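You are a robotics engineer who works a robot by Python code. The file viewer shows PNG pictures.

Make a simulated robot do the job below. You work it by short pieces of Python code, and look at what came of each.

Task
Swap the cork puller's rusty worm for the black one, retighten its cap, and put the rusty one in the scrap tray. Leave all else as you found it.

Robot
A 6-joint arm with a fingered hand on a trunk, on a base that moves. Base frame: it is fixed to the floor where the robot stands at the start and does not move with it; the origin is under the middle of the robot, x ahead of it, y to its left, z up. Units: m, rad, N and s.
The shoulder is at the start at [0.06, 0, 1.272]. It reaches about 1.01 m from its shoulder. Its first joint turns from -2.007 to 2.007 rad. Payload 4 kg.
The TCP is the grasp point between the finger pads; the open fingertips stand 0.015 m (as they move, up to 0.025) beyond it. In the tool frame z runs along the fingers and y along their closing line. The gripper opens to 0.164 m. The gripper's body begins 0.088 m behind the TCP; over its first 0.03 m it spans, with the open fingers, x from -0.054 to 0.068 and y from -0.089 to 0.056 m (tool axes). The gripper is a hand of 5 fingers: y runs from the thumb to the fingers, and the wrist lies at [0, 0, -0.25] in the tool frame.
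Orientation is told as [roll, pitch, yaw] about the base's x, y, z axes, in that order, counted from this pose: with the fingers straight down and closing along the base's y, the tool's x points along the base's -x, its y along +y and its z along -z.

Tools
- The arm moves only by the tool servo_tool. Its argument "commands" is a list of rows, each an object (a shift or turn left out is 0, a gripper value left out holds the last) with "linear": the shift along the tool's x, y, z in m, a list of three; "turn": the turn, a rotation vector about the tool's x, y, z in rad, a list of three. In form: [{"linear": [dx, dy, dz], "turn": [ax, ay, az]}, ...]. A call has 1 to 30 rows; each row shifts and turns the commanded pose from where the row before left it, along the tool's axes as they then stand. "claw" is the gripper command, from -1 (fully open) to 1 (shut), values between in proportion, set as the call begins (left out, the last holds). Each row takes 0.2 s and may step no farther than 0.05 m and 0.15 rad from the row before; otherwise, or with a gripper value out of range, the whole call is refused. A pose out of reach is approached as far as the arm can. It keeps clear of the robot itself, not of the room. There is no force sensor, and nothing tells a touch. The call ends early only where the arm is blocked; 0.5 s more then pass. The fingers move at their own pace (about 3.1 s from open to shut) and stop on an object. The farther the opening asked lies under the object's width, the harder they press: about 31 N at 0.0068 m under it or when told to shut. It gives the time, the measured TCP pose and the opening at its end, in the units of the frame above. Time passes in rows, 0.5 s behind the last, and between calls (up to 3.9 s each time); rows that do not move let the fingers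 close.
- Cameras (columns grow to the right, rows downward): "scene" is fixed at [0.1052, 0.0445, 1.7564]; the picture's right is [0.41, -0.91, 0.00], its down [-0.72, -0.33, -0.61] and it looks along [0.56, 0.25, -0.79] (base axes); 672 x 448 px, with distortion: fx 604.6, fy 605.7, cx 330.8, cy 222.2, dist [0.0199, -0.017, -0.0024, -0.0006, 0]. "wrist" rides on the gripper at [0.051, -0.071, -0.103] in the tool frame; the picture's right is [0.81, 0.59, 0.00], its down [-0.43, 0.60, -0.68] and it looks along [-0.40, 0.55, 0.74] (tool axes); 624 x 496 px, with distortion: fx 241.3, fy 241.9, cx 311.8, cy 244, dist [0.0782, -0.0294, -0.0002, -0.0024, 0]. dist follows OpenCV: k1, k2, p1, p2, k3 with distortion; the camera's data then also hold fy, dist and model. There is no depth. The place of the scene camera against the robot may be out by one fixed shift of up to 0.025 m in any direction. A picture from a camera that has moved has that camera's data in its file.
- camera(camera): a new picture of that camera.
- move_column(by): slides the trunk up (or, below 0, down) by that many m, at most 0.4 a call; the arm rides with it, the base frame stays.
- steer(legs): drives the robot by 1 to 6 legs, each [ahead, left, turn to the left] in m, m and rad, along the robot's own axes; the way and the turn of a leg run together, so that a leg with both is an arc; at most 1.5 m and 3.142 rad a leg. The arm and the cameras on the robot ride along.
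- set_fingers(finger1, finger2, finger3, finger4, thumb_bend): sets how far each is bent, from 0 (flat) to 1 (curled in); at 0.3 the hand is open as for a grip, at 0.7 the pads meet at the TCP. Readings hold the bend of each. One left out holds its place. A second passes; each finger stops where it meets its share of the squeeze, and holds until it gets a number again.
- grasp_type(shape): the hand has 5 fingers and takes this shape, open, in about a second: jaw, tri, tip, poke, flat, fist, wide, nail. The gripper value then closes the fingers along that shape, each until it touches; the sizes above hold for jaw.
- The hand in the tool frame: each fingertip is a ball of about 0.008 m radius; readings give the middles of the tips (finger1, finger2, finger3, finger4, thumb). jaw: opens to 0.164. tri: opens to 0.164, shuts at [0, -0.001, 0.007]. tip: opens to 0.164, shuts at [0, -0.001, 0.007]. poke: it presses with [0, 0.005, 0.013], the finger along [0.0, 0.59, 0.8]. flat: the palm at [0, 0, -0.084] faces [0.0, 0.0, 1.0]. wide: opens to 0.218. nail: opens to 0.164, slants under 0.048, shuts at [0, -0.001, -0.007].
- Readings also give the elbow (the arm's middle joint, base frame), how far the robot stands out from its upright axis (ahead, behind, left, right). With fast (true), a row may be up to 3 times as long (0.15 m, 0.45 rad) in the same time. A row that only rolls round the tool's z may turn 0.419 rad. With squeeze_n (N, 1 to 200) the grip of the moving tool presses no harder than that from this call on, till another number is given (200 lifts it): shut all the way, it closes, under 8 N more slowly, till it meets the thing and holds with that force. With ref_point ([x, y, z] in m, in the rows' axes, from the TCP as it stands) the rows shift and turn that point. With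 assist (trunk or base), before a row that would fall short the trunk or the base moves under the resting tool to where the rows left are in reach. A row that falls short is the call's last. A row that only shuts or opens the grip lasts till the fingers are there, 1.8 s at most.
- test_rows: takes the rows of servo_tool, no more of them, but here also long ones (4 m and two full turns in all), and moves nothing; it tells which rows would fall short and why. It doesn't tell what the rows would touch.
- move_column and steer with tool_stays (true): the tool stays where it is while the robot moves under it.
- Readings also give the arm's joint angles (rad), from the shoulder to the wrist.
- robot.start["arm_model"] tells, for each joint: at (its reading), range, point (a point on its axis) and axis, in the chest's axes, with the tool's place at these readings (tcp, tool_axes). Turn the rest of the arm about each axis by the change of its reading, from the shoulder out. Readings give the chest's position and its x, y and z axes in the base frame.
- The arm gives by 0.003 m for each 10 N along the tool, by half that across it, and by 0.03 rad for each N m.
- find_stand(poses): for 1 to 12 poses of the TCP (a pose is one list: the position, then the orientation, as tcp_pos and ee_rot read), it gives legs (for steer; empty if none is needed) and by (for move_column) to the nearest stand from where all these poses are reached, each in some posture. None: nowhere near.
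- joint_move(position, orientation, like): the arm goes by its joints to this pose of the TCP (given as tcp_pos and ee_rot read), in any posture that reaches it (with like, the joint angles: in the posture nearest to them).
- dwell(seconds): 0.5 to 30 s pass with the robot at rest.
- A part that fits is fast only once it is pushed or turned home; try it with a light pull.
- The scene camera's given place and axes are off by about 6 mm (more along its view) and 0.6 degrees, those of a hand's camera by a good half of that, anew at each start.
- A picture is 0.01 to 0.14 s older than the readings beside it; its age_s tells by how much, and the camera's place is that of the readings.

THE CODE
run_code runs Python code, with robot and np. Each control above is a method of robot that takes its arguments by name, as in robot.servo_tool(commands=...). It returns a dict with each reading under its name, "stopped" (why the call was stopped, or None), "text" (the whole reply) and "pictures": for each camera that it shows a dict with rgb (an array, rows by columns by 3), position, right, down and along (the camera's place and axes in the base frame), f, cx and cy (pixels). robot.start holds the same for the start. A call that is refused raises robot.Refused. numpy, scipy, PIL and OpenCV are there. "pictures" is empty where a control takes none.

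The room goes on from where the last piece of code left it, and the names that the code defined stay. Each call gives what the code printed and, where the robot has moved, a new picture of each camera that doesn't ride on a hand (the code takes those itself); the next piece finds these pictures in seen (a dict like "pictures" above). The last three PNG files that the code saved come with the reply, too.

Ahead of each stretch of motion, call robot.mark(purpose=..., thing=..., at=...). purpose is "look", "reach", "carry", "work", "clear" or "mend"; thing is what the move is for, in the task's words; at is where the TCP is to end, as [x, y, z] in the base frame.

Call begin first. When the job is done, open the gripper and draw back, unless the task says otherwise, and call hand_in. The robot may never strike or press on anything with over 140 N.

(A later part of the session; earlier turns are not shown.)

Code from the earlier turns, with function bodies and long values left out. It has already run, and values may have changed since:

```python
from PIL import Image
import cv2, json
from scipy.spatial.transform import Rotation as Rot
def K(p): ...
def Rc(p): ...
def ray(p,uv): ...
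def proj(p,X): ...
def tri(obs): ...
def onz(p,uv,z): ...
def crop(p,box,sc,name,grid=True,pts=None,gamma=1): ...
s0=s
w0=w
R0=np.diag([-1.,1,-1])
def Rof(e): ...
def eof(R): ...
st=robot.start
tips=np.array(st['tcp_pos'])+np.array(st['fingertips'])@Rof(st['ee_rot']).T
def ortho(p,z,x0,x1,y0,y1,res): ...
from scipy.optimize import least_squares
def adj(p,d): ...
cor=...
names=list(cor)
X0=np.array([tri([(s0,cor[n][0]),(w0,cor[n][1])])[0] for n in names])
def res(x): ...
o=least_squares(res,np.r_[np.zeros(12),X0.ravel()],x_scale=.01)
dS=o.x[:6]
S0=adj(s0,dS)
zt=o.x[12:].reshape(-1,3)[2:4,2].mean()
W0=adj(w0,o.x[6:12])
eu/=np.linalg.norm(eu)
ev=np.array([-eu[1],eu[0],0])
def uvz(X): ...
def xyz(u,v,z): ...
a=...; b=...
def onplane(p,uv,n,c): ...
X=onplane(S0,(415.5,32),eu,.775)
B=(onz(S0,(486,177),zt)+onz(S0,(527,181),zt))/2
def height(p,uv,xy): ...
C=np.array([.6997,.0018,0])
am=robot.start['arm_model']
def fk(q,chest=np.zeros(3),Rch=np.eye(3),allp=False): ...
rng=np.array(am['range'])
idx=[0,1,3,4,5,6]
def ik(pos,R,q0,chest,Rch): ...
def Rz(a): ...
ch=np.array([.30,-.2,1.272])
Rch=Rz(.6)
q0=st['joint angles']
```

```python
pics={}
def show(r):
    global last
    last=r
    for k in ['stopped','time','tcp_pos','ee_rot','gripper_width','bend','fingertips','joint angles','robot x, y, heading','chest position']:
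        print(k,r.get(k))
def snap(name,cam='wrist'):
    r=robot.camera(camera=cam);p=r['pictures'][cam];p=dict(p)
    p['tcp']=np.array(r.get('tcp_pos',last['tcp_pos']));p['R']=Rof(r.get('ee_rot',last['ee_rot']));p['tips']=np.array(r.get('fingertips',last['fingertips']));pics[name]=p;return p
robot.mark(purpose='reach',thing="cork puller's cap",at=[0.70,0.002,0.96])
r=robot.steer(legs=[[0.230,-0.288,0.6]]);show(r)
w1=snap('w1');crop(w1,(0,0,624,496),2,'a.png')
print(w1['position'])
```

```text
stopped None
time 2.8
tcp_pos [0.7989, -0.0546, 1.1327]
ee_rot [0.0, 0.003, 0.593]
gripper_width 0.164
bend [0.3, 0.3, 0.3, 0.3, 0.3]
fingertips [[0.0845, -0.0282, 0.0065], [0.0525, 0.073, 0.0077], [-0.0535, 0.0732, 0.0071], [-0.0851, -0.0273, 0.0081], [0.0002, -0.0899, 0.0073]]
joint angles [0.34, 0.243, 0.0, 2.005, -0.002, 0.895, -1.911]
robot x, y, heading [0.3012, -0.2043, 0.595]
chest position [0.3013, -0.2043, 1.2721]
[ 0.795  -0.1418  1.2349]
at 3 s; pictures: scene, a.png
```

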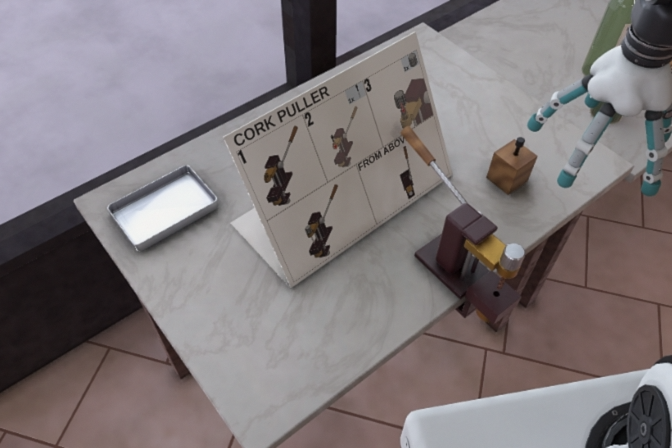

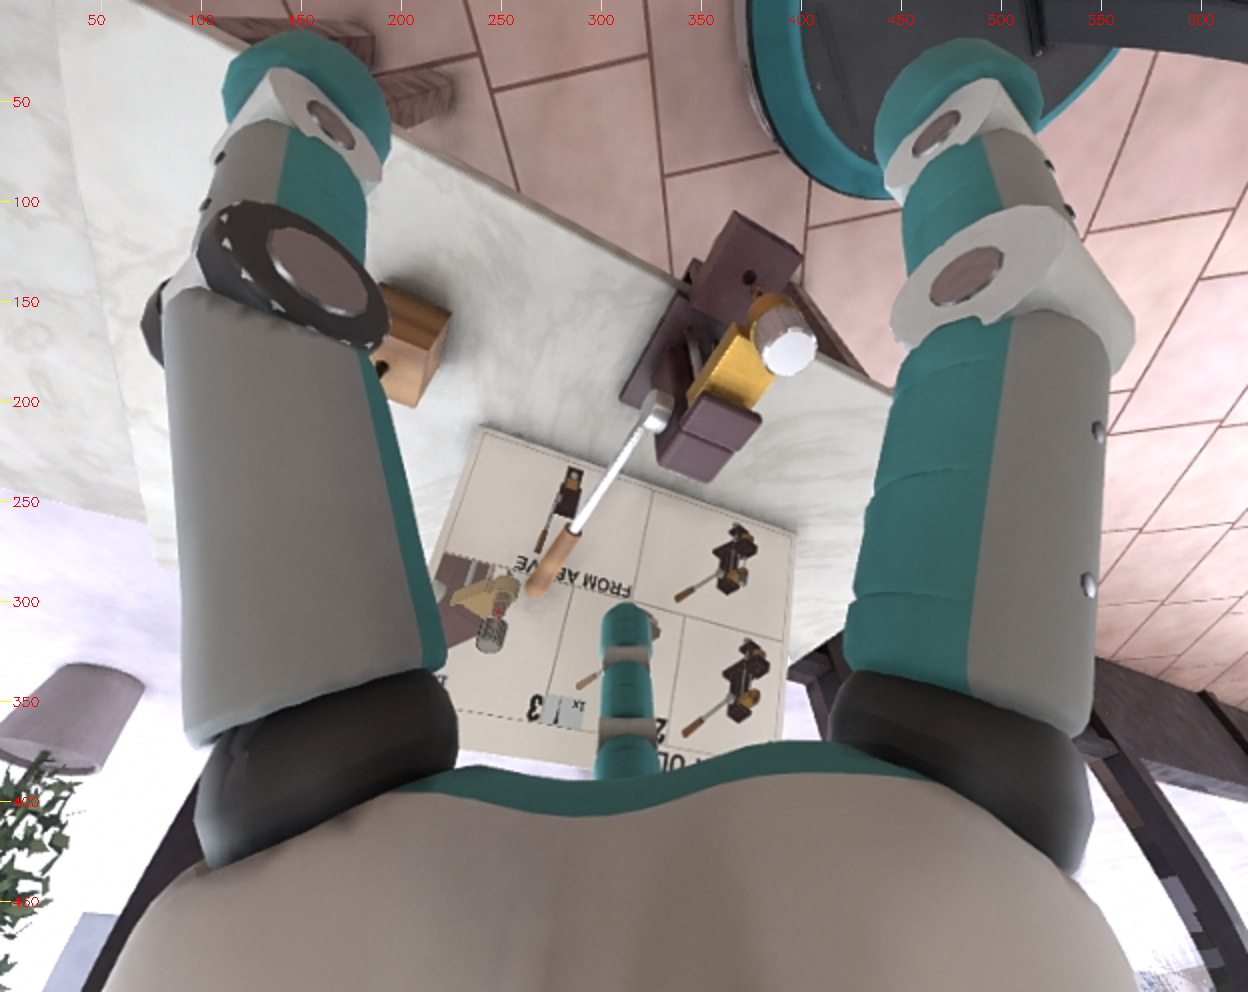

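```python
s1=dict(seen['scene']);pics['s1']=s1
Xs=dict(zip(names,o.x[12:].reshape(-1,3)))
pp=proj(w1,np.array([Xs[n] for n in names[:9]]));print(dict(zip(names,pp)))
crop(w1,(300,95,430,250),9,'a.png',pts=pp)
tips1=w1['tcp']+w1['tips']@w1['R'].T
crop(s1,(500,60,672,220),7,'b.png',pts=proj(S0,tips1));print(proj(S0,tips1))
crop(w1,(170,120,410,380),5,'c.png',pts=pp)
```

```text
{'cap': array([393.7584, 177.1041]), 'hole': array([374.0262, 138.6404]), 'cardL': array([398.5092, 266.8227]), 'cardR': array([240.1741, 212.0554]), 'plateBL': array([343.408 , 213.6943]), 'blkFL': array([401.6955, 128.7943]), 'blkFR': array([370.8567, 109.9641]), 'topFL': array([382.4394, 212.1072]), 'topFR': array([353.0132, 199.2055])}
[[646.8296 186.1161]
 [564.4513 179.1849]
 [534.6652 124.8993]
 [590.4544 102.5189]
 [658.1377 136.4351]]
at 3 s; pictures: a.png, b.png, c.png
```

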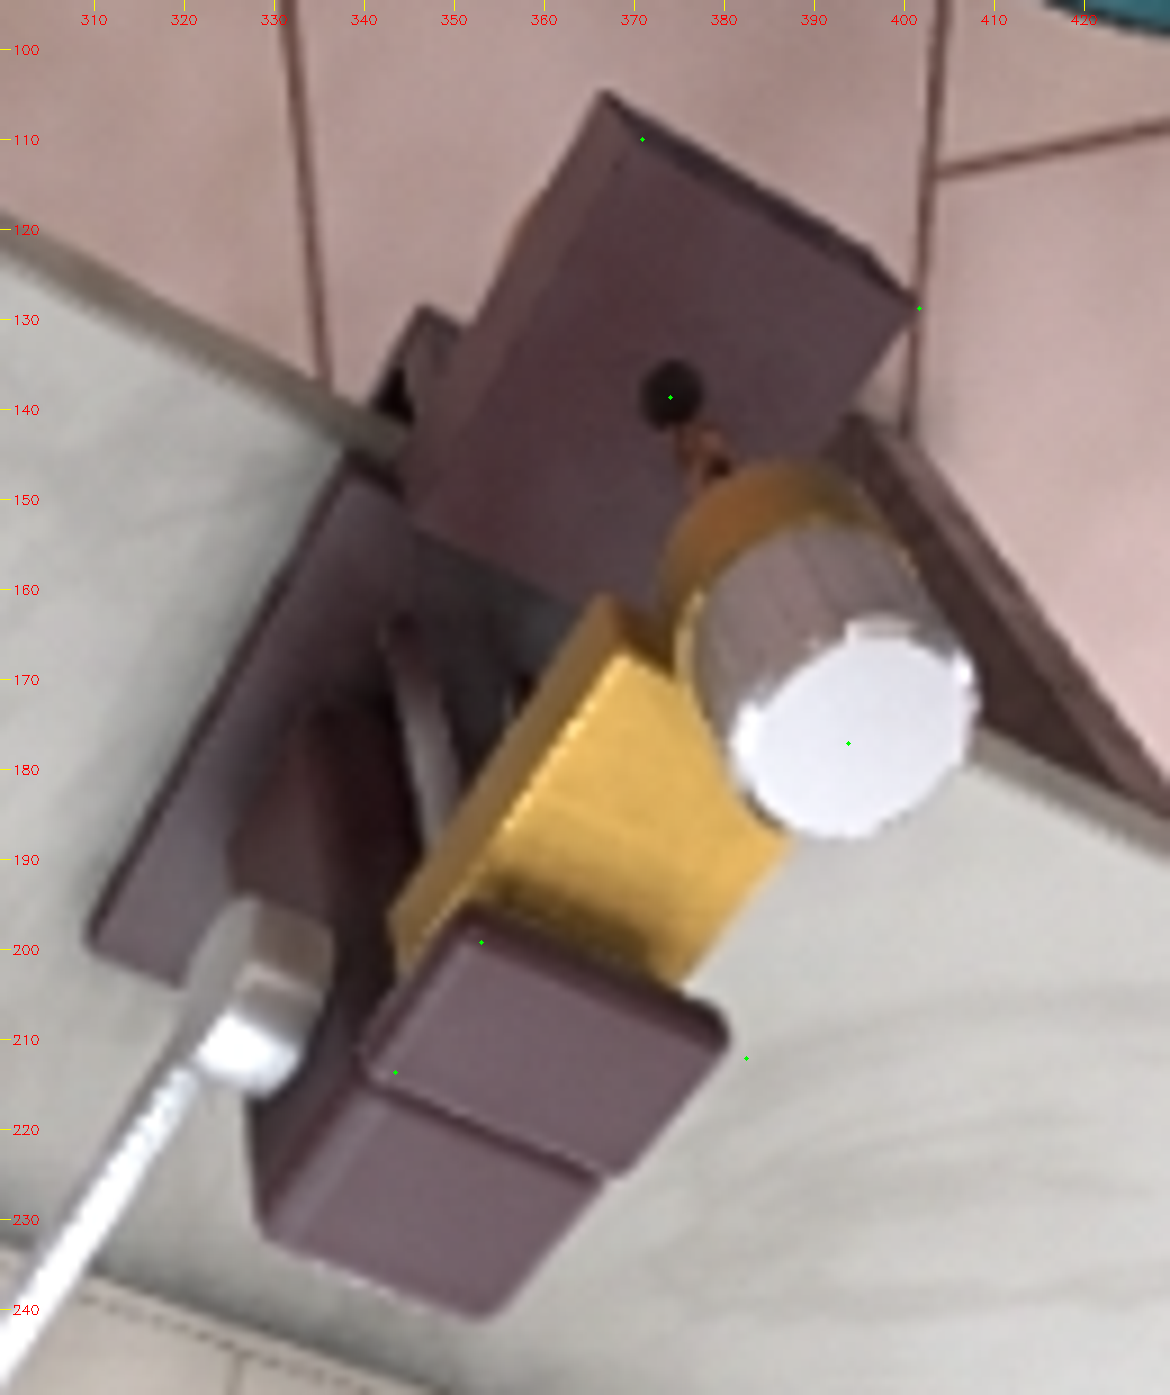

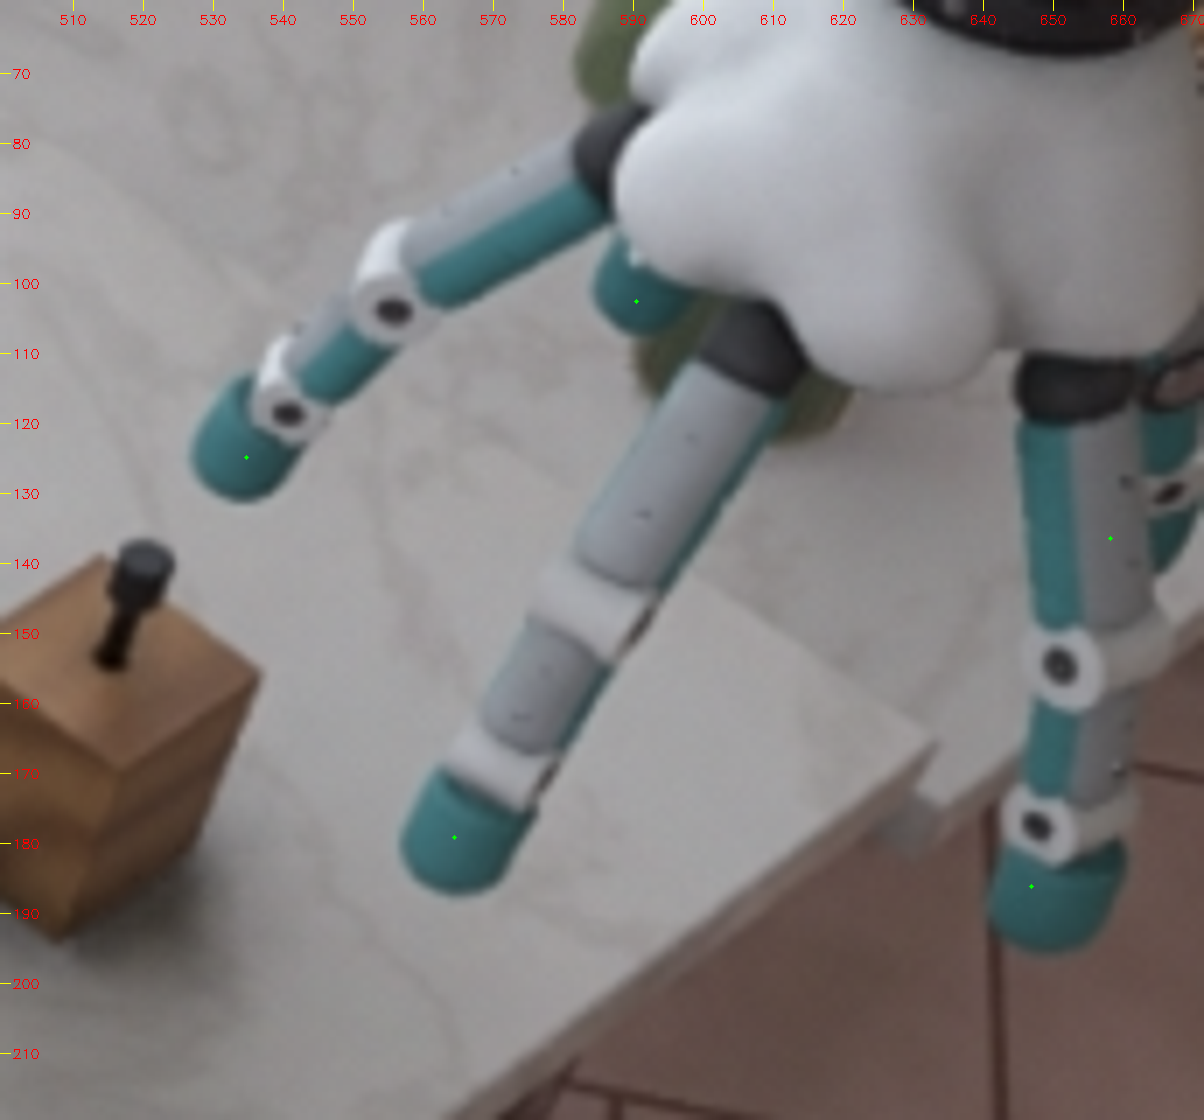

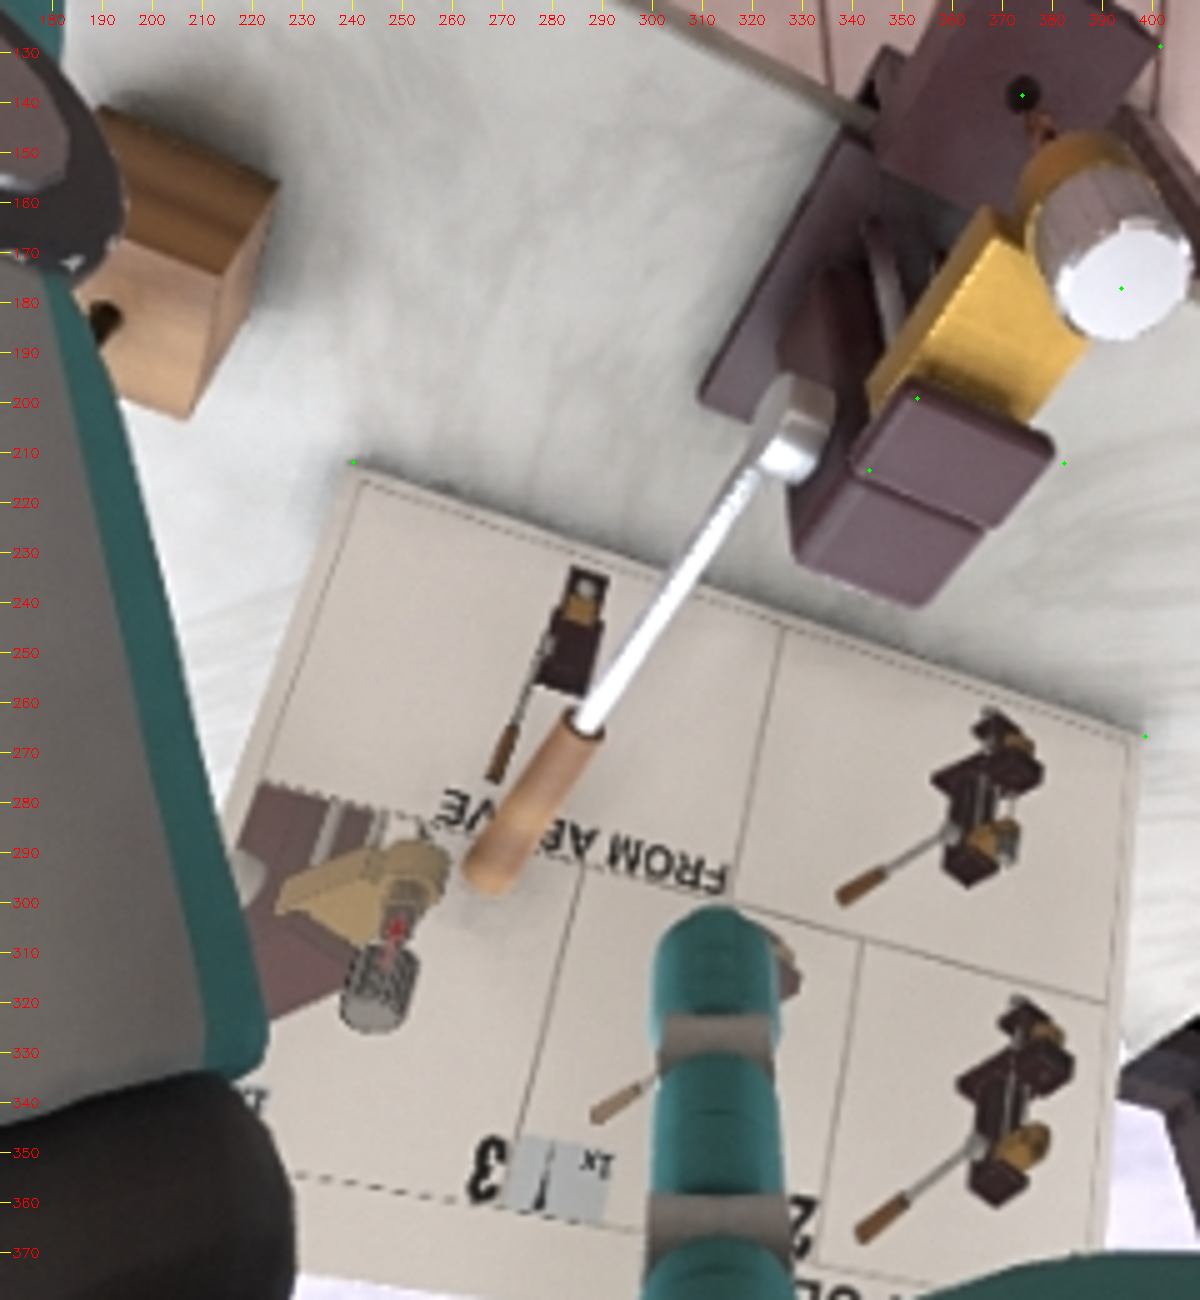

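```python
def mount():
    Rs=[];ts=[]
    for p in pics.values():
        if 'tcp' in p and p['f']<300:
            Rs.append(p['R'].T@Rc(p));ts.append(p['R'].T@(np.array(p['position'])-p['tcp']))
    return Rot.from_matrix(Rs).mean().as_matrix(),np.mean(ts,0)
w0=dict(w0);w0['tcp']=np.array(st['tcp_pos']);w0['R']=Rof(st['ee_rot']);w0['tips']=np.array(st['fingertips']);pics['w0']=w0
def toolpose(p):
    Rm,tm=mount();R=Rot.from_matrix(Rc(p)).as_matrix()@Rm.T
    return np.array(p['position'])-R@tm,R
def cur():
    p=robot.camera(camera='wrist')['pictures']['wrist'];return toolpose(p)
def claw(w): return float(np.clip(1-w/0.082,-1,1))
def mkrows(poses,start):
    rows=[];p0,Ra=start
    for p,R in poses:
        rows.append({'linear':(Ra.T@(np.array(p)-p0)).tolist(),'turn':Rot.from_matrix(Ra.T@R).as_rotvec().tolist()});p0,Ra=np.array(p),R
    return rows
def ease(n,k=.25):
    t=(np.arange(n)+.5)/n;v=np.minimum(1,np.minimum(t,1-t)/k+.15);return np.cumsum(v)/v.sum()
def run(poses,start=None,**kw):
    global cmd
    if start is None:start=cmd
    rows=mkrows(poses,start)
    for i in range(0,len(rows),30):
        r=robot.servo_tool(commands=rows[i:i+30],**kw)
        if r['stopped']:break
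    cmd=(np.array(poses[-1][0]),poses[-1][1]);show(r);return r
def lineto(p,R,n,start=None):
    p0,Ra=start or cmd;rv=Rot.from_matrix(R@Ra.T).as_rotvec()
    return [(p0+(np.array(p)-p0)*t,Rot.from_rotvec(rv*t).as_matrix()@Ra) for t in ease(n)]
def D(yaw): return Rz(yaw)@R0
print(mount()); cmd=cur();print(cmd[0],eof(cmd[1]))
p0,Ra=cmd;y0=eof(Ra)[2];YAW0=-3.97
hov=np.array([.700,.002,1.015])
poses=[(p0+(hov-p0)*np.array([t,t,t**1.6]),D(y0+(YAW0-y0)*t)) for t in ease(18,.2)]
print(np.abs([r_['turn'][2] for r_ in mkrows(poses,cmd)]).max())
robot.mark(purpose='reach',thing="cork puller's cap",at=[0.70,0.002,0.96])
r=run(poses,claw=claw(.056),fast=True)
w2=snap('w2');crop(w2,(0,0,624,496),2,'a.png',pts=proj(w2,np.array([Xs['cap'],Xs['hole']])));print(cur()[0],eof(cur()[1]))
```

```text
(array([[ 0.8098, -0.4315, -0.3976],
       [ 0.5867,  0.5967,  0.5474],
       [ 0.001 , -0.6765,  0.7364]]), array([ 0.0522, -0.071 , -0.1028]))
[ 0.7983 -0.0539  1.1319] [0.0001 0.0035 0.5931]
0.2963062847545394
stopped None
time 7.4
tcp_pos [0.6984, 0.0005, 1.016]
ee_rot [0.0, -0.003, 2.312]
gripper_width 0.0555
bend [0.56, 0.56, 0.56, 0.56, 0.56]
fingertips [[0.0341, -0.0106, 0.0063], [0.0208, 0.0289, 0.0056], [-0.021, 0.0287, 0.0063], [-0.0348, -0.0108, 0.0071], [-0.0001, -0.0359, 0.0069]]
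joint angles [0.138, 0.321, 0.0, 2.286, 0.003, 0.534, 2.854]
robot x, y, heading [0.3013, -0.2044, 0.595]
chest position [0.3006, -0.2046, 1.2713]
[0.6973 0.0005 1.0158] [ 0.0017 -0.0012  2.3114]
at 7 s; pictures: scene, a.png
```

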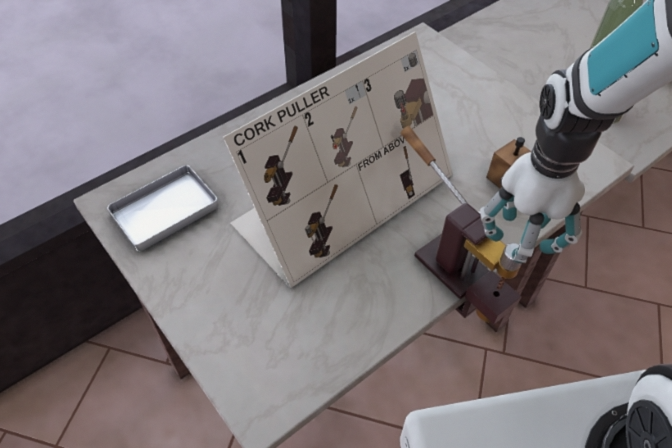

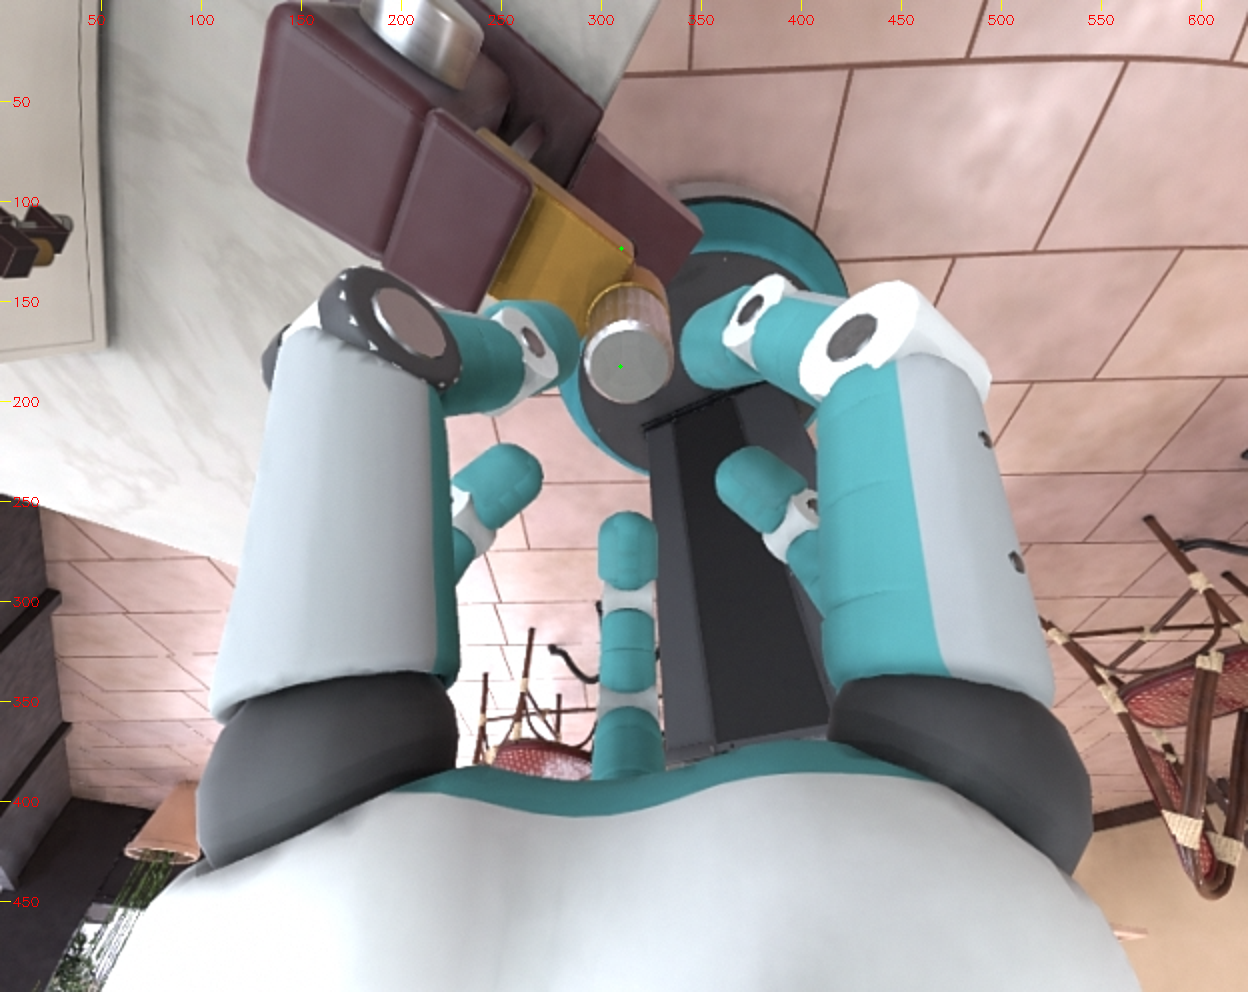

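```python
def tooltoray(p,uv):
    t,R=toolpose(p);o_,d=ray(p,uv);return R.T@(o_-t),R.T@d
def finger_pt(p,uv,ang,off):
    o_,d=tooltoray(p,uv);er=np.array([np.cos(ang),np.sin(ang),0]);n=np.array([-er[1],er[0],0])
    c=np.sign(o_@n)*off;X=o_+d*(c-o_@n)/(d@n);return X@er,X[2]
a1=np.radians(-18)
print('w2',[finger_pt(w2,uv,a1,of) for uv,of in [((375,153.5),.009),((425.5,167.5),.0105),((360,174),0)]])
print('w2 thumb',[finger_pt(w2,uv,-np.pi/2,of) for uv,of in [((266,170),.009),((202,160),.0105),((268,170),0)]])
print('w1',[finger_pt(w1,uv,a1,of) for uv,of in [((468,66),.009),((483,138),.0105)]])
s2=dict(seen['scene']);pics['s2']=s2
crop(s2,(460,150,600,290),8,'b.png',pts=proj(S0,w2['tcp']+w2['tips']@w2['R'].T))
crop(w2,(230,90,400,230),7,'a.png',pts=proj(w2,np.array([Xs[n] for n in names[:9]])))
```

```text
w2 [(np.float64(0.05463325779701926), np.float64(-0.009707412739982935)), (np.float64(0.06539489147893769), np.float64(-0.04231628855892665)), (np.float64(0.040547052206924165), np.float64(0.007018453022371363))]
w2 thumb [(np.float64(0.04433511396908492), np.float64(-0.006301783965812477)), (np.float64(0.06491618013929644), np.float64(-0.037244255534502)), (np.float64(0.03768084101494325), np.float64(0.015845483480303707))]
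w1 [(np.float64(0.08807079327849349), np.float64(-0.016723387989247454)), (np.float64(0.0769028597408163), np.float64(-0.048612592181725076))]
at 7 s; pictures: b.png, a.png
```

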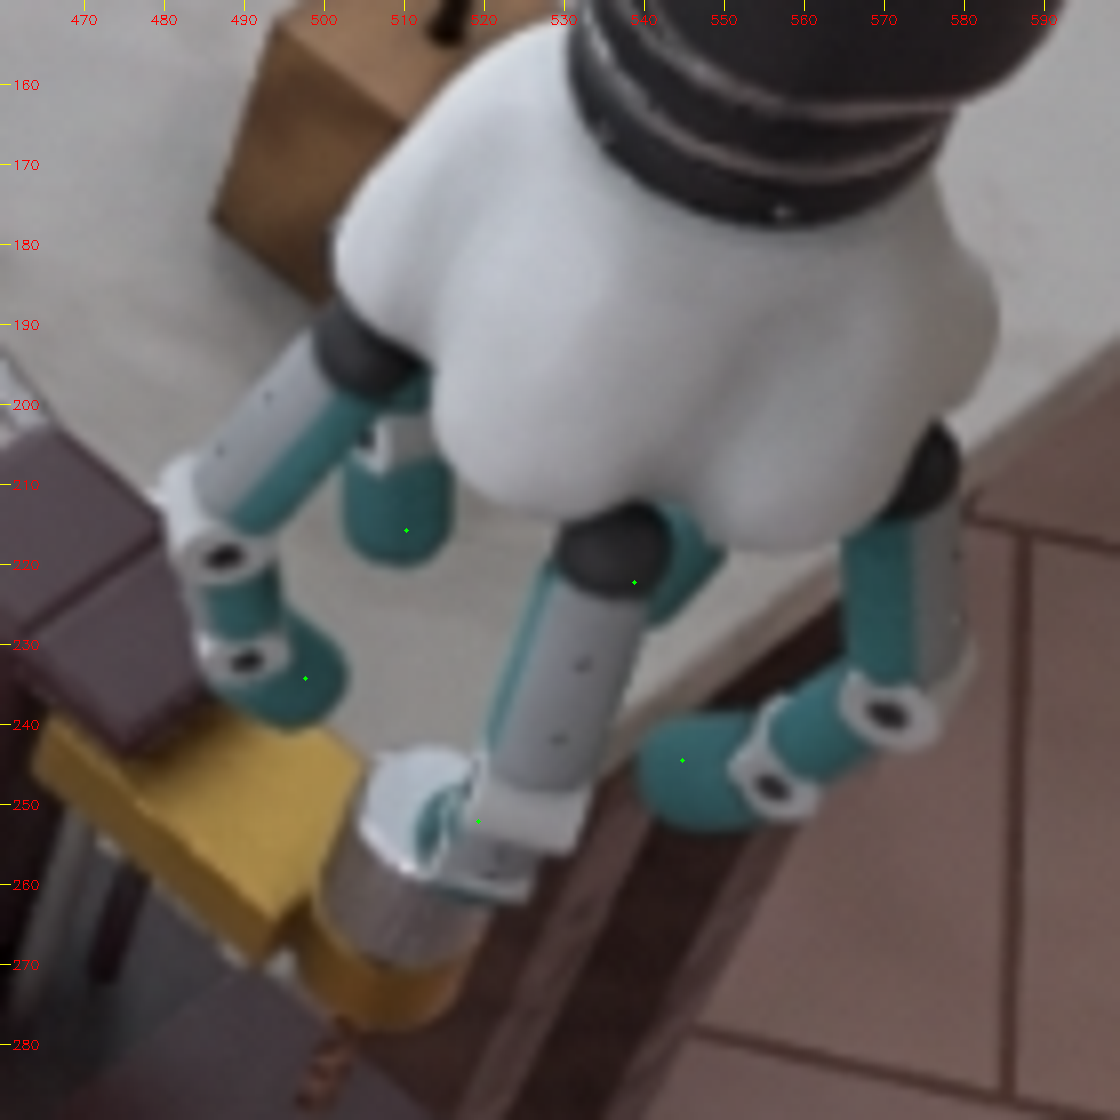

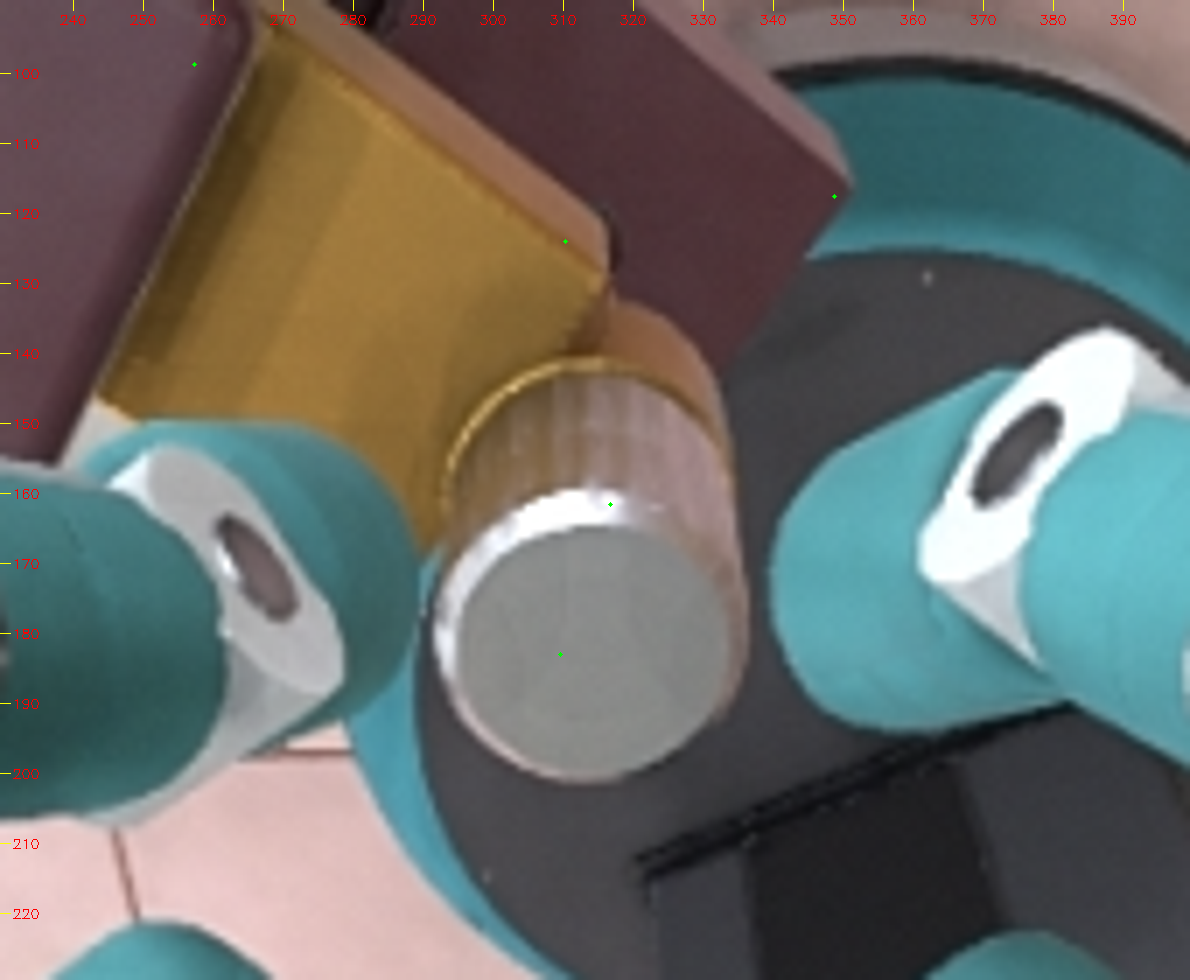

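```python
def wadj(p,d):
    q=dict(p);R=Rot.from_matrix(Rc(p)).as_matrix();q['position']=np.array(p['position'])+R@d[:3]
    q['right'],q['down'],q['along']=(R@Rot.from_rotvec(d[3:6]).as_matrix()).T;return q
pics['s0']=s0
OB=[]
for n,(a,b) in cor.items():
    if n in('topFL','topFR'):continue
    OB+= [(n,'s0',a,.7),(n,'w0',b,.7)]
OB+=[('cap','w1',(394.5,175.7),.8),('hole','w1',(374.2,138.3),.4),('cardL','w1',(398.3,266),.8),('cardR','w1',(241,212.3),.8),('blkFL','w1',(401.5,128),.6),('blkFR','w1',(370.5,109.5),.8),
('cap','w2',(314.3,182.4),.4),('blkFR','w2',(351.5,116),.7),('cardL','w2',(52.5,173.5),1.),
('carR','w2',(316.2,129.5),.7),('carR','w1',(369,167.3),.6),('carR','s0',(505,245),.8),
('bL','s0',(493.7,152.5),.5),('bL','w1',(207.3,203.5),.5),('bF','s0',(516.8,169.5),.6),('bF','w1',(213.7,174.3),.5),('bFb','s0',(508,194),.6),('bFb','w1',(225.3,156.3),.6),
('bhole','s0',(515.2,153.8),.5),('bhole','w1',(190.5,183),.8)]
TIP=[('w2',0,(358,175),3),('w2',1,(373,239),2),('w2',2,(313.5,270),2),('w2',3,(255,237),2),('w2',4,(270,170),3),
('s0',1,(569,370.5),2),('s0',2,(586.5,290),2),('s1',0,(649.5,188),1.5),('s1',1,(565,179.5),1.5),('s1',2,(534,124),1.5),('s1',3,(591,100.5),1.5),('s2',1,(546,246),1.5),('s2',3,(496,233.5),1.5),('s2',4,(509,213.5),1.5)]
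pair={'s0':'w0','s1':'w1','s2':'w2'}
SAMEXY=[('cap','hole'),('bF','bFb')];SAMEZ=[('cardL','cardR'),('cardL','bFb'),('blkFL','blkFR'),('blkFL','hole'),('bL','bF'),('bL','bhole')]
def cam(k,x=None):
    x=CAL if x is None else x
    return adj(pics[k],x[:6]) if k[0]=='s' else wadj(pics[k],x[6:12])
CAL=np.r_[dS,np.zeros(6)]
def BA(verbose=True):
    global CAL,Xs
    nm=sorted({o_[0] for o_ in OB});ix={n:i for i,n in enumerate(nm)}
    X0=np.array([Xs[n] if n in Xs else tri([(cam(k),uv) for m,k,uv,_ in OB if m==n])[0] for n in nm])
    tp={}
    for k,i,uv,sg in TIP:
        p=pics[pair.get(k,k)];t,R=toolpose(p);tp[k,i]=t+R@p['tips'][i]
    ks=sorted({o_[1] for o_ in OB}|{t[0] for t in TIP})
    def res(x):
        cs={k:cam(k,x) for k in ks};X=x[12:].reshape(-1,3)
        r=[(proj(cs[k],X[ix[n]])[0]-uv)/sg for n,k,uv,sg in OB]
        r+=[(proj(cs[k],tp[k,i])[0]-uv)/sg for k,i,uv,sg in TIP]
        r.append([X[ix[n],2]/.002 for n in nm if n[0]=='f'])
        r+=[(X[ix[a],:2]-X[ix[b],:2])/.0005 for a,b in SAMEXY];r.append([(X[ix[a],2]-X[ix[b],2])/.0007 for a,b in SAMEZ])
        r+=[x[:3]/.016,x[3:6]/.007,x[6:9]/.003,x[9:12]/.005]
        return np.concatenate(r)
    o=least_squares(res,np.r_[CAL,X0.ravel()],x_scale=.01,loss='soft_l1',f_scale=2)
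    CAL=o.x[:12];Xs=dict(zip(nm,o.x[12:].reshape(-1,3)))
    sd=np.sqrt(np.diag(np.linalg.inv(o.jac.T@o.jac)))
    if verbose:
        print('cal',CAL,'\nsd',sd[:12],o.cost)
        for n in nm:print(n,Xs[n],sd[12+3*ix[n]:15+3*ix[n]])
        r=res(o.x)
        for j,ob in enumerate(OB+TIP):
            if np.abs(r[2*j:2*j+2]).max()>1.8:print('res',ob,r[2*j:2*j+2]*ob[3])
BA()
W2=cam('w2')
print('rim',[onz(W2,uv,Xs['cap'][2]-.002) for uv in [(291.7,180),(336.5,180)]])
print('top plate',[uvz(onz(W2,uv,.951)) for uv in [(266,92),(237,155)]],uvz(Xs['cap']))
```

```text
cal [-0.009  -0.0011 -0.0227 -0.0045  0.0025 -0.0014 -0.0026  0.0026  0.0005
  0.0065  0.0071 -0.0037] 
sd [0.0028 0.0028 0.0032 0.0024 0.0028 0.0029 0.0006 0.0008 0.001  0.0026
 0.0021 0.0022] 44.418722321124235
bF [0.9555 0.0356 0.8733] [0.001 0.001 0.002]
bFb [0.9554 0.0357 0.8028] [0.001  0.001  0.0022]
bL [0.9825 0.0883 0.8733] [0.0013 0.0012 0.002 ]
bhole [0.9962 0.0491 0.8732] [0.0016 0.0012 0.002 ]
blkFL [ 0.6593 -0.0125  0.8322] [0.0009 0.0007 0.0015]
blkFR [ 0.7111 -0.0401  0.832 ] [0.0006 0.0006 0.0016]
cap [0.6991 0.     0.9623] [0.0006 0.0004 0.0012]
carR [0.7255 0.0018 0.9351] [0.0007 0.0006 0.0023]
cardL [0.5814 0.3362 0.803 ] [0.0013 0.0015 0.0021]
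cardR [0.9548 0.153  0.8031] [0.0016 0.0016 0.0022]
f1 [ 1.0456 -0.0646  0.0001] [0.0043 0.0029 0.002 ]
f2 [ 1.0605 -0.1186  0.0001] [0.0043 0.003  0.002 ]
f3 [ 0.7106  0.0787 -0.0001] [0.0038 0.0027 0.002 ]
f4 [ 0.5799  0.7479 -0.0001] [0.0043 0.0036 0.002 ]
f5 [ 1.1214 -0.0752 -0.0001] [0.0045 0.003  0.002 ]
hole [0.6993 0.0003 0.8324] [0.0006 0.0005 0.0016]
plateBL [0.7352 0.158  0.81  ] [0.0031 0.0018 0.0044]
res ('carR', 's0', (505, 245), 0.8) [7.9415 2.5164]
res ('w2', 4, (270, 170), 3) [1.6518 7.1701]
res ('s1', 0, (649.5, 188), 1.5) [-2.8551 -1.5071]
rim [array([0.6978, 0.0161, 0.9603]), array([ 0.7016, -0.0158,  0.9603])]
top plate [array([0.6443, 0.3791, 0.951 ]), array([0.5993, 0.3787, 0.951 ])] [0.6183 0.3263 0.9623]
at 7 s; pictures: none, as the robot has not moved
```

```python
OB=[ob for ob in OB if not(ob[0]=='carR' and ob[1]=='s0')];TIP=[t for t in TIP if t[:2]!=('w2',4)]
print(mount())
_r=np.array([np.cos(np.radians(36)),np.sin(np.radians(36)),0]);_a=np.array([-_r[1]*.6763,_r[0]*.6763,.7366]);_a/=np.linalg.norm(_a)
RM=np.array([_r,np.cross(_a,_r),_a]).T;TM=np.array([.0513,-.0707,-.103])
def toolpose(p):
    R=Rot.from_matrix(Rc(p)).as_matrix()@RM.T
    return np.array(p['position'])-R@TM,R
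for k in ['w0','w1','w2']:print(k,toolpose(pics[k])[0]-pics[k]['tcp'],eof(toolpose(pics[k])[1])-eof(pics[k]['R']))
BA(False);print(CAL,Xs['cap'],Xs['hole'],Xs['cardL'])
AX=(Xs['cap']+Xs['hole'])/2
cmd=cur();print(cmd[0])
g=np.array([AX[0],AX[1],.956])
robot.mark(purpose='reach',thing="cork puller's cap",at=g.tolist())
r=run(lineto(g,D(YAW0),7),claw=claw(.046))
w3=snap('w3');print(toolpose(w3)[0]);crop(w3,(200,140,430,330),5,'a.png',pts=proj(cam('w3'),Xs['cap']))
```

```text
(array([[ 0.8096, -0.4322, -0.3971],
       [ 0.5869,  0.596 ,  0.5479],
       [-0.0002, -0.6767,  0.7363]]), array([ 0.0518, -0.0707, -0.1027]))
w0 [-0.0008 -0.0012  0.0006] [-0.0004 -0.0015  0.0012]
w1 [-0.0012 -0.0001 -0.0009] [-0.0003 -0.0005  0.0015]
w2 [-0.0008 -0.0005 -0.0005] [0.0023 0.0016 0.0005]
[-0.0093 -0.0009 -0.0245 -0.0042  0.0012 -0.0017 -0.0022  0.0016  0.0007
  0.005   0.006  -0.0044] [ 0.6994 -0.      0.9616] [0.6996 0.0002 0.832 ] [0.5817 0.3361 0.803 ]
[0.6976 0.     1.0155]
stopped None
time 9.3
tcp_pos [0.702, 0.0001, 0.9571]
ee_rot [-0.004, 0.004, 2.313]
gripper_width 0.0458
bend [0.59, 0.59, 0.59, 0.59, 0.58]
fingertips [[0.0291, -0.0082, 0.007], [0.0189, 0.0253, 0.0069], [-0.0192, 0.0247, 0.0074], [-0.029, -0.0083, 0.0075], [-0.0002, -0.031, 0.0054]]
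joint angles [0.14, 0.483, 0.0, 2.269, 0.002, 0.384, 2.852]
robot x, y, heading [0.3013, -0.2044, 0.595]
chest position [0.3008, -0.2045, 1.2713]
[ 0.7003 -0.0002  0.9578]
at 9 s; pictures: scene, a.png
```

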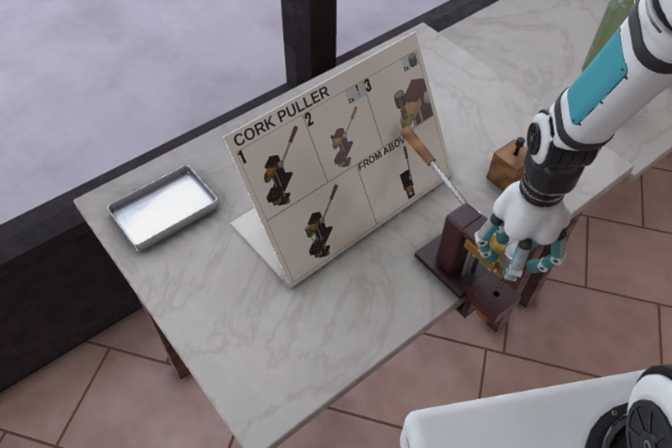

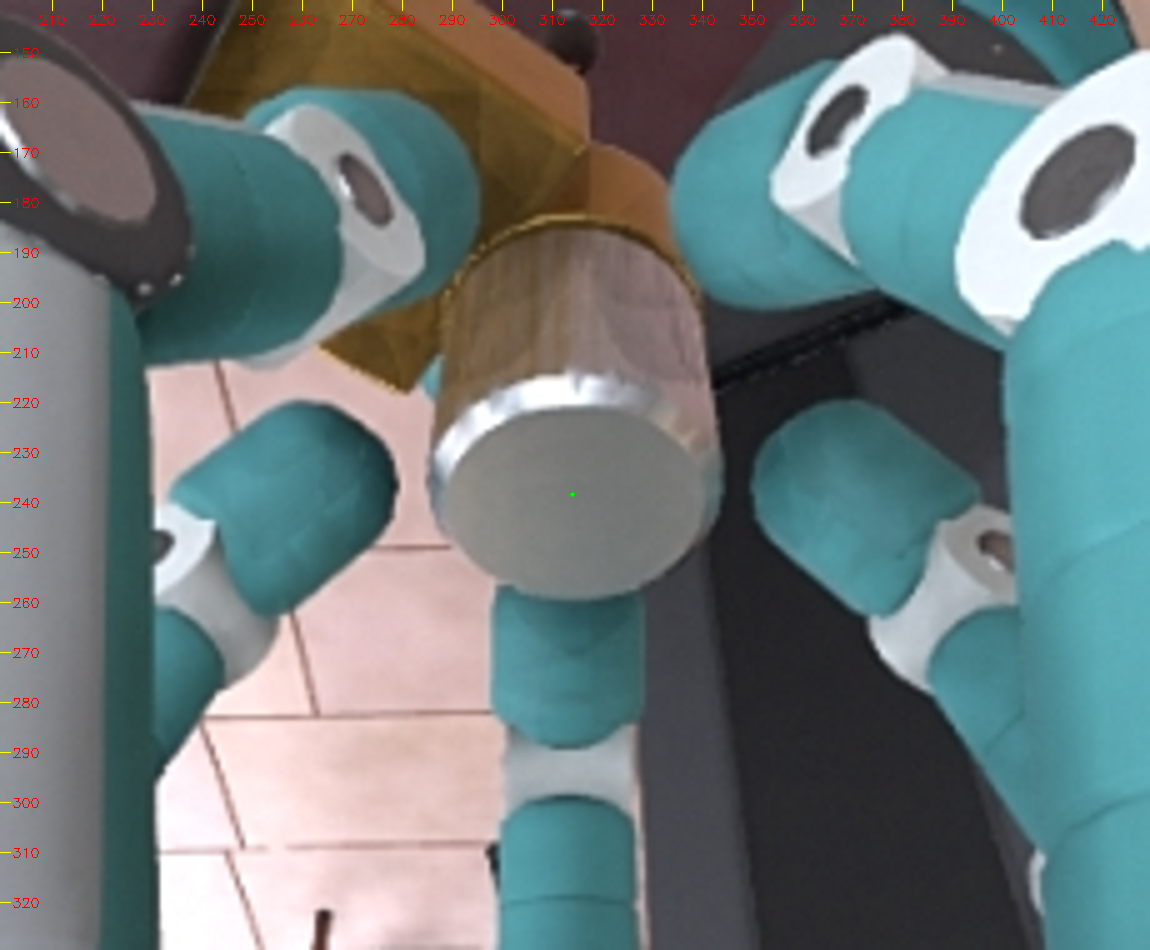

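```python
robot.mark(purpose='work',thing="cork puller's cap",at=[float(AX[0]),float(AX[1]),.96])
r=robot.servo_tool(commands=[{'linear':[0,0,0]}],claw=1);show(r)
w4=snap('w4');print(toolpose(w4)[0])
if .024<r['gripper_width']<.036:
    ts=np.diff(np.r_[0,ease(22,.2)]);TURN=5.65
    r=robot.servo_tool(commands=[{'linear':[0,0,-.003*t],'turn':[0,0,-TURN*t]} for t in ts],fast=True);show(r)
    w5=snap('w5');print(toolpose(w5)[0],eof(toolpose(w5)[1]))
    crop(w4,(200,140,430,330),5,'a.png');crop(w5,(200,140,430,330),5,'b.png')
```

```text
stopped None
time 11.4
tcp_pos [0.7013, 0.0003, 0.9553]
ee_rot [-0.002, 0.002, 2.313]
gripper_width 0.027
bend [0.65, 0.65, 0.64, 0.64, 0.63]
fingertips [[0.0177, -0.0062, 0.0054], [0.0116, 0.0161, 0.0061], [-0.0121, 0.0175, 0.0065], [-0.0193, -0.0057, 0.0061], [-0.0004, -0.0189, 0.0044]]
joint angles [0.141, 0.485, 0.0, 2.269, 0.003, 0.382, 2.848]
robot x, y, heading [0.3013, -0.2044, 0.595]
chest position [0.3011, -0.2042, 1.2712]
[0.6999 0.0002 0.9549]
stopped None
time 16.2
tcp_pos [0.701, -0.0007, 0.9562]
ee_rot [-0.006, 0.001, 1.678]
gripper_width 0.0266
bend [0.65, 0.65, 0.64, 0.64, 0.63]
fingertips [[0.0179, -0.0058, 0.0054], [0.0116, 0.0161, 0.0061], [-0.0125, 0.0154, 0.0064], [-0.0193, -0.0057, 0.0061], [-0.0004, -0.0189, 0.0044]]
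joint angles [0.14, 0.48, 0.0, 2.272, -0.003, 0.384, -2.794]
robot x, y, heading [0.3013, -0.2044, 0.595]
chest position [0.3014, -0.2038, 1.2716]
[0.6996 0.     0.9566] [-0.0024 -0.0002  1.6802]
at 16 s; pictures: scene, a.png, b.png
```

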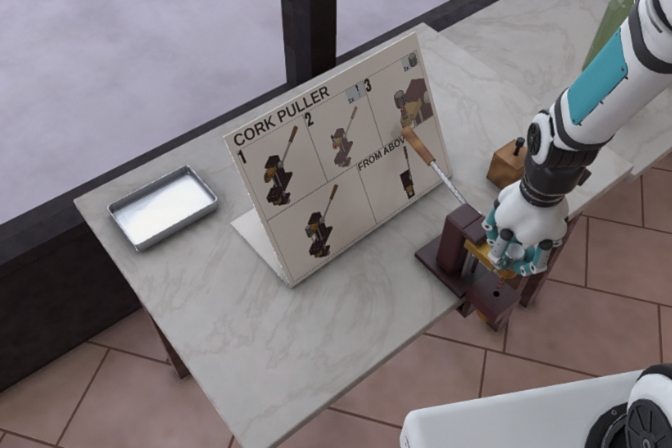

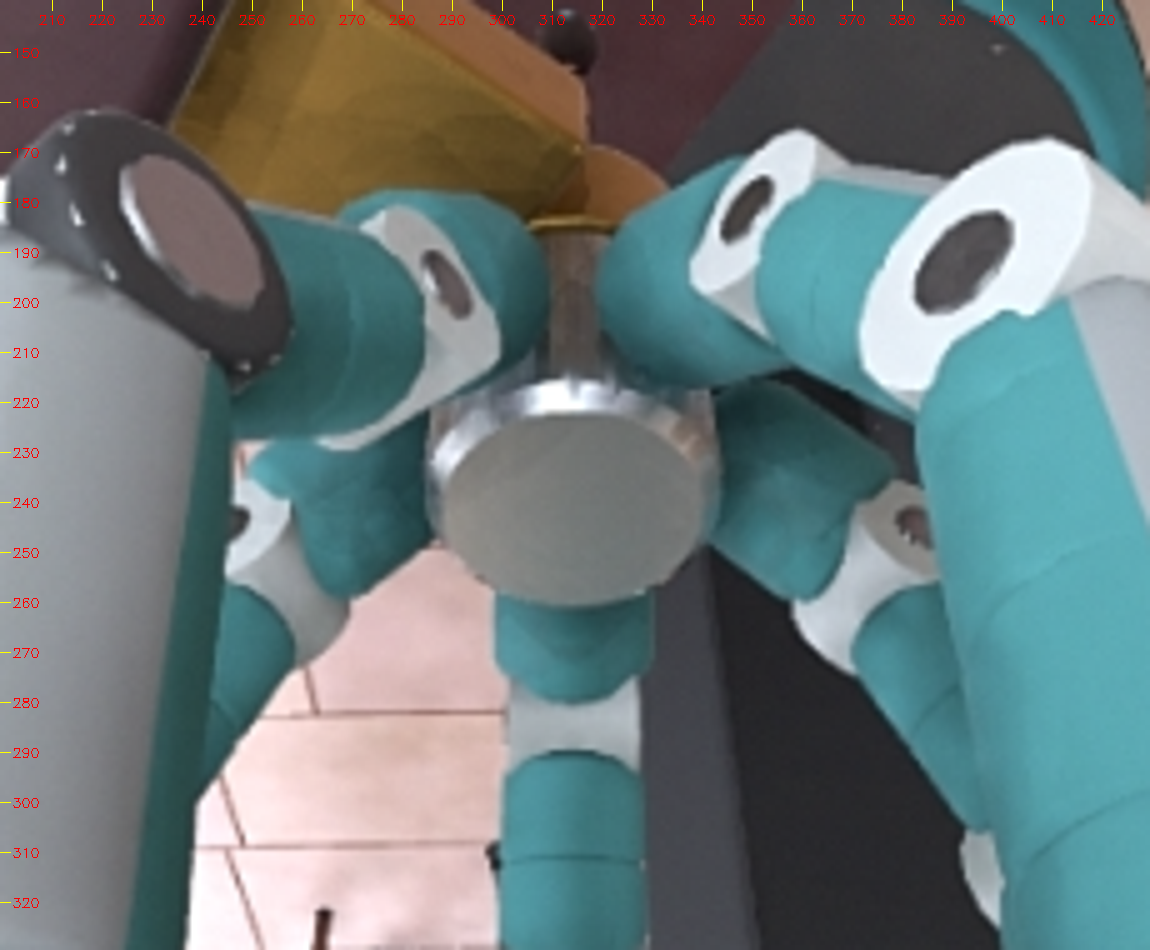

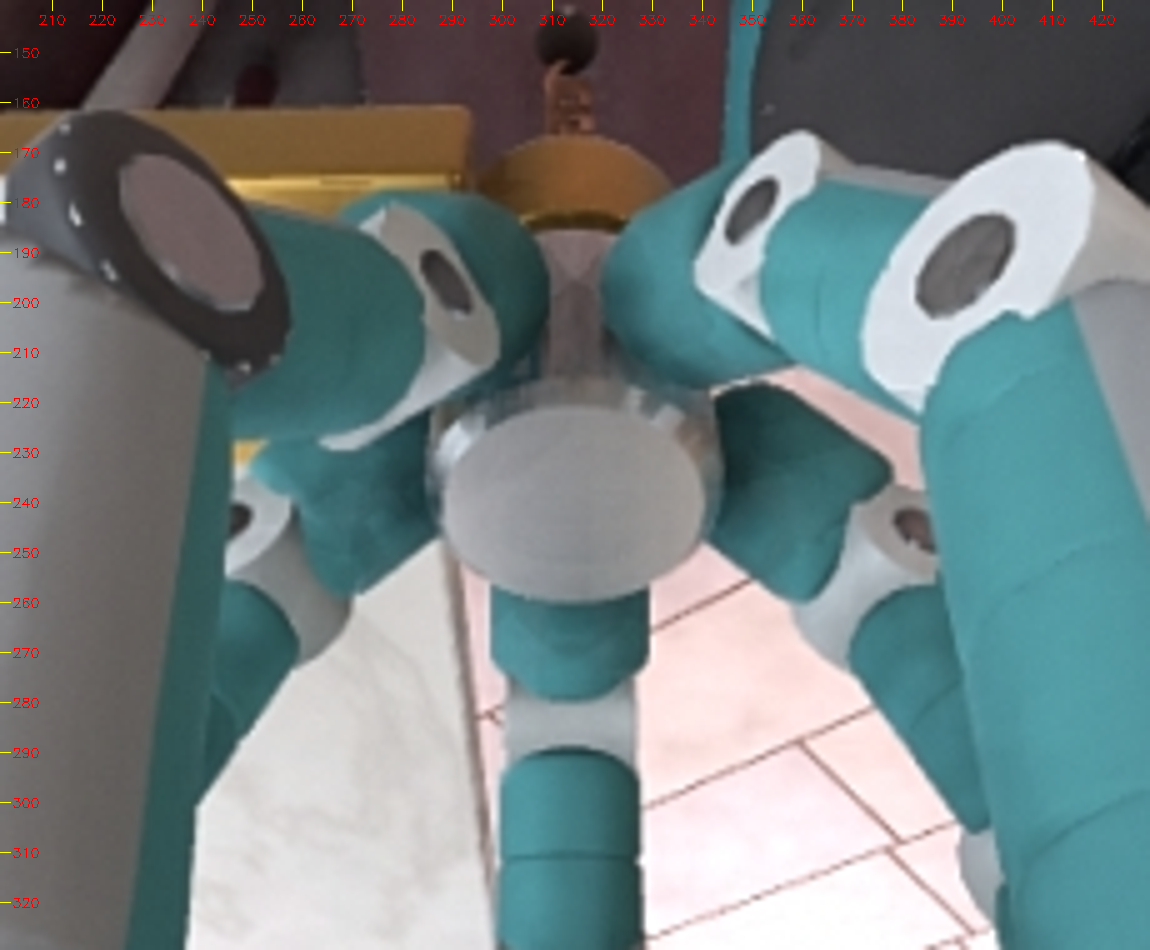

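```python
robot.mark(purpose='carry',thing="cork puller's cap",at=[.6995,0,1.0])
r=robot.servo_tool(commands=[{'linear':[0,0,-.002]}]*3);show(r)
w6=snap('w6');print(toolpose(w6)[0]);crop(w6,(200,110,430,300),5,'a.png')
```

```text
stopped None
time 16.9
tcp_pos [0.7017, -0.0003, 0.9574]
ee_rot [0.0, 0.002, 1.678]
gripper_width 0.0264
bend [0.65, 0.65, 0.64, 0.64, 0.63]
fingertips [[0.0179, -0.0058, 0.0054], [0.0116, 0.0161, 0.0061], [-0.0117, 0.0167, 0.0061], [-0.0187, -0.0075, 0.0062], [-0.0004, -0.0189, 0.0044]]
joint angles [0.14, 0.476, 0.0, 2.271, -0.003, 0.393, -2.794]
robot x, y, heading [0.3013, -0.2044, 0.595]
chest position [0.3017, -0.2025, 1.2716]
[ 0.6998 -0.0005  0.9585]
at 17 s; pictures: scene, a.png
```

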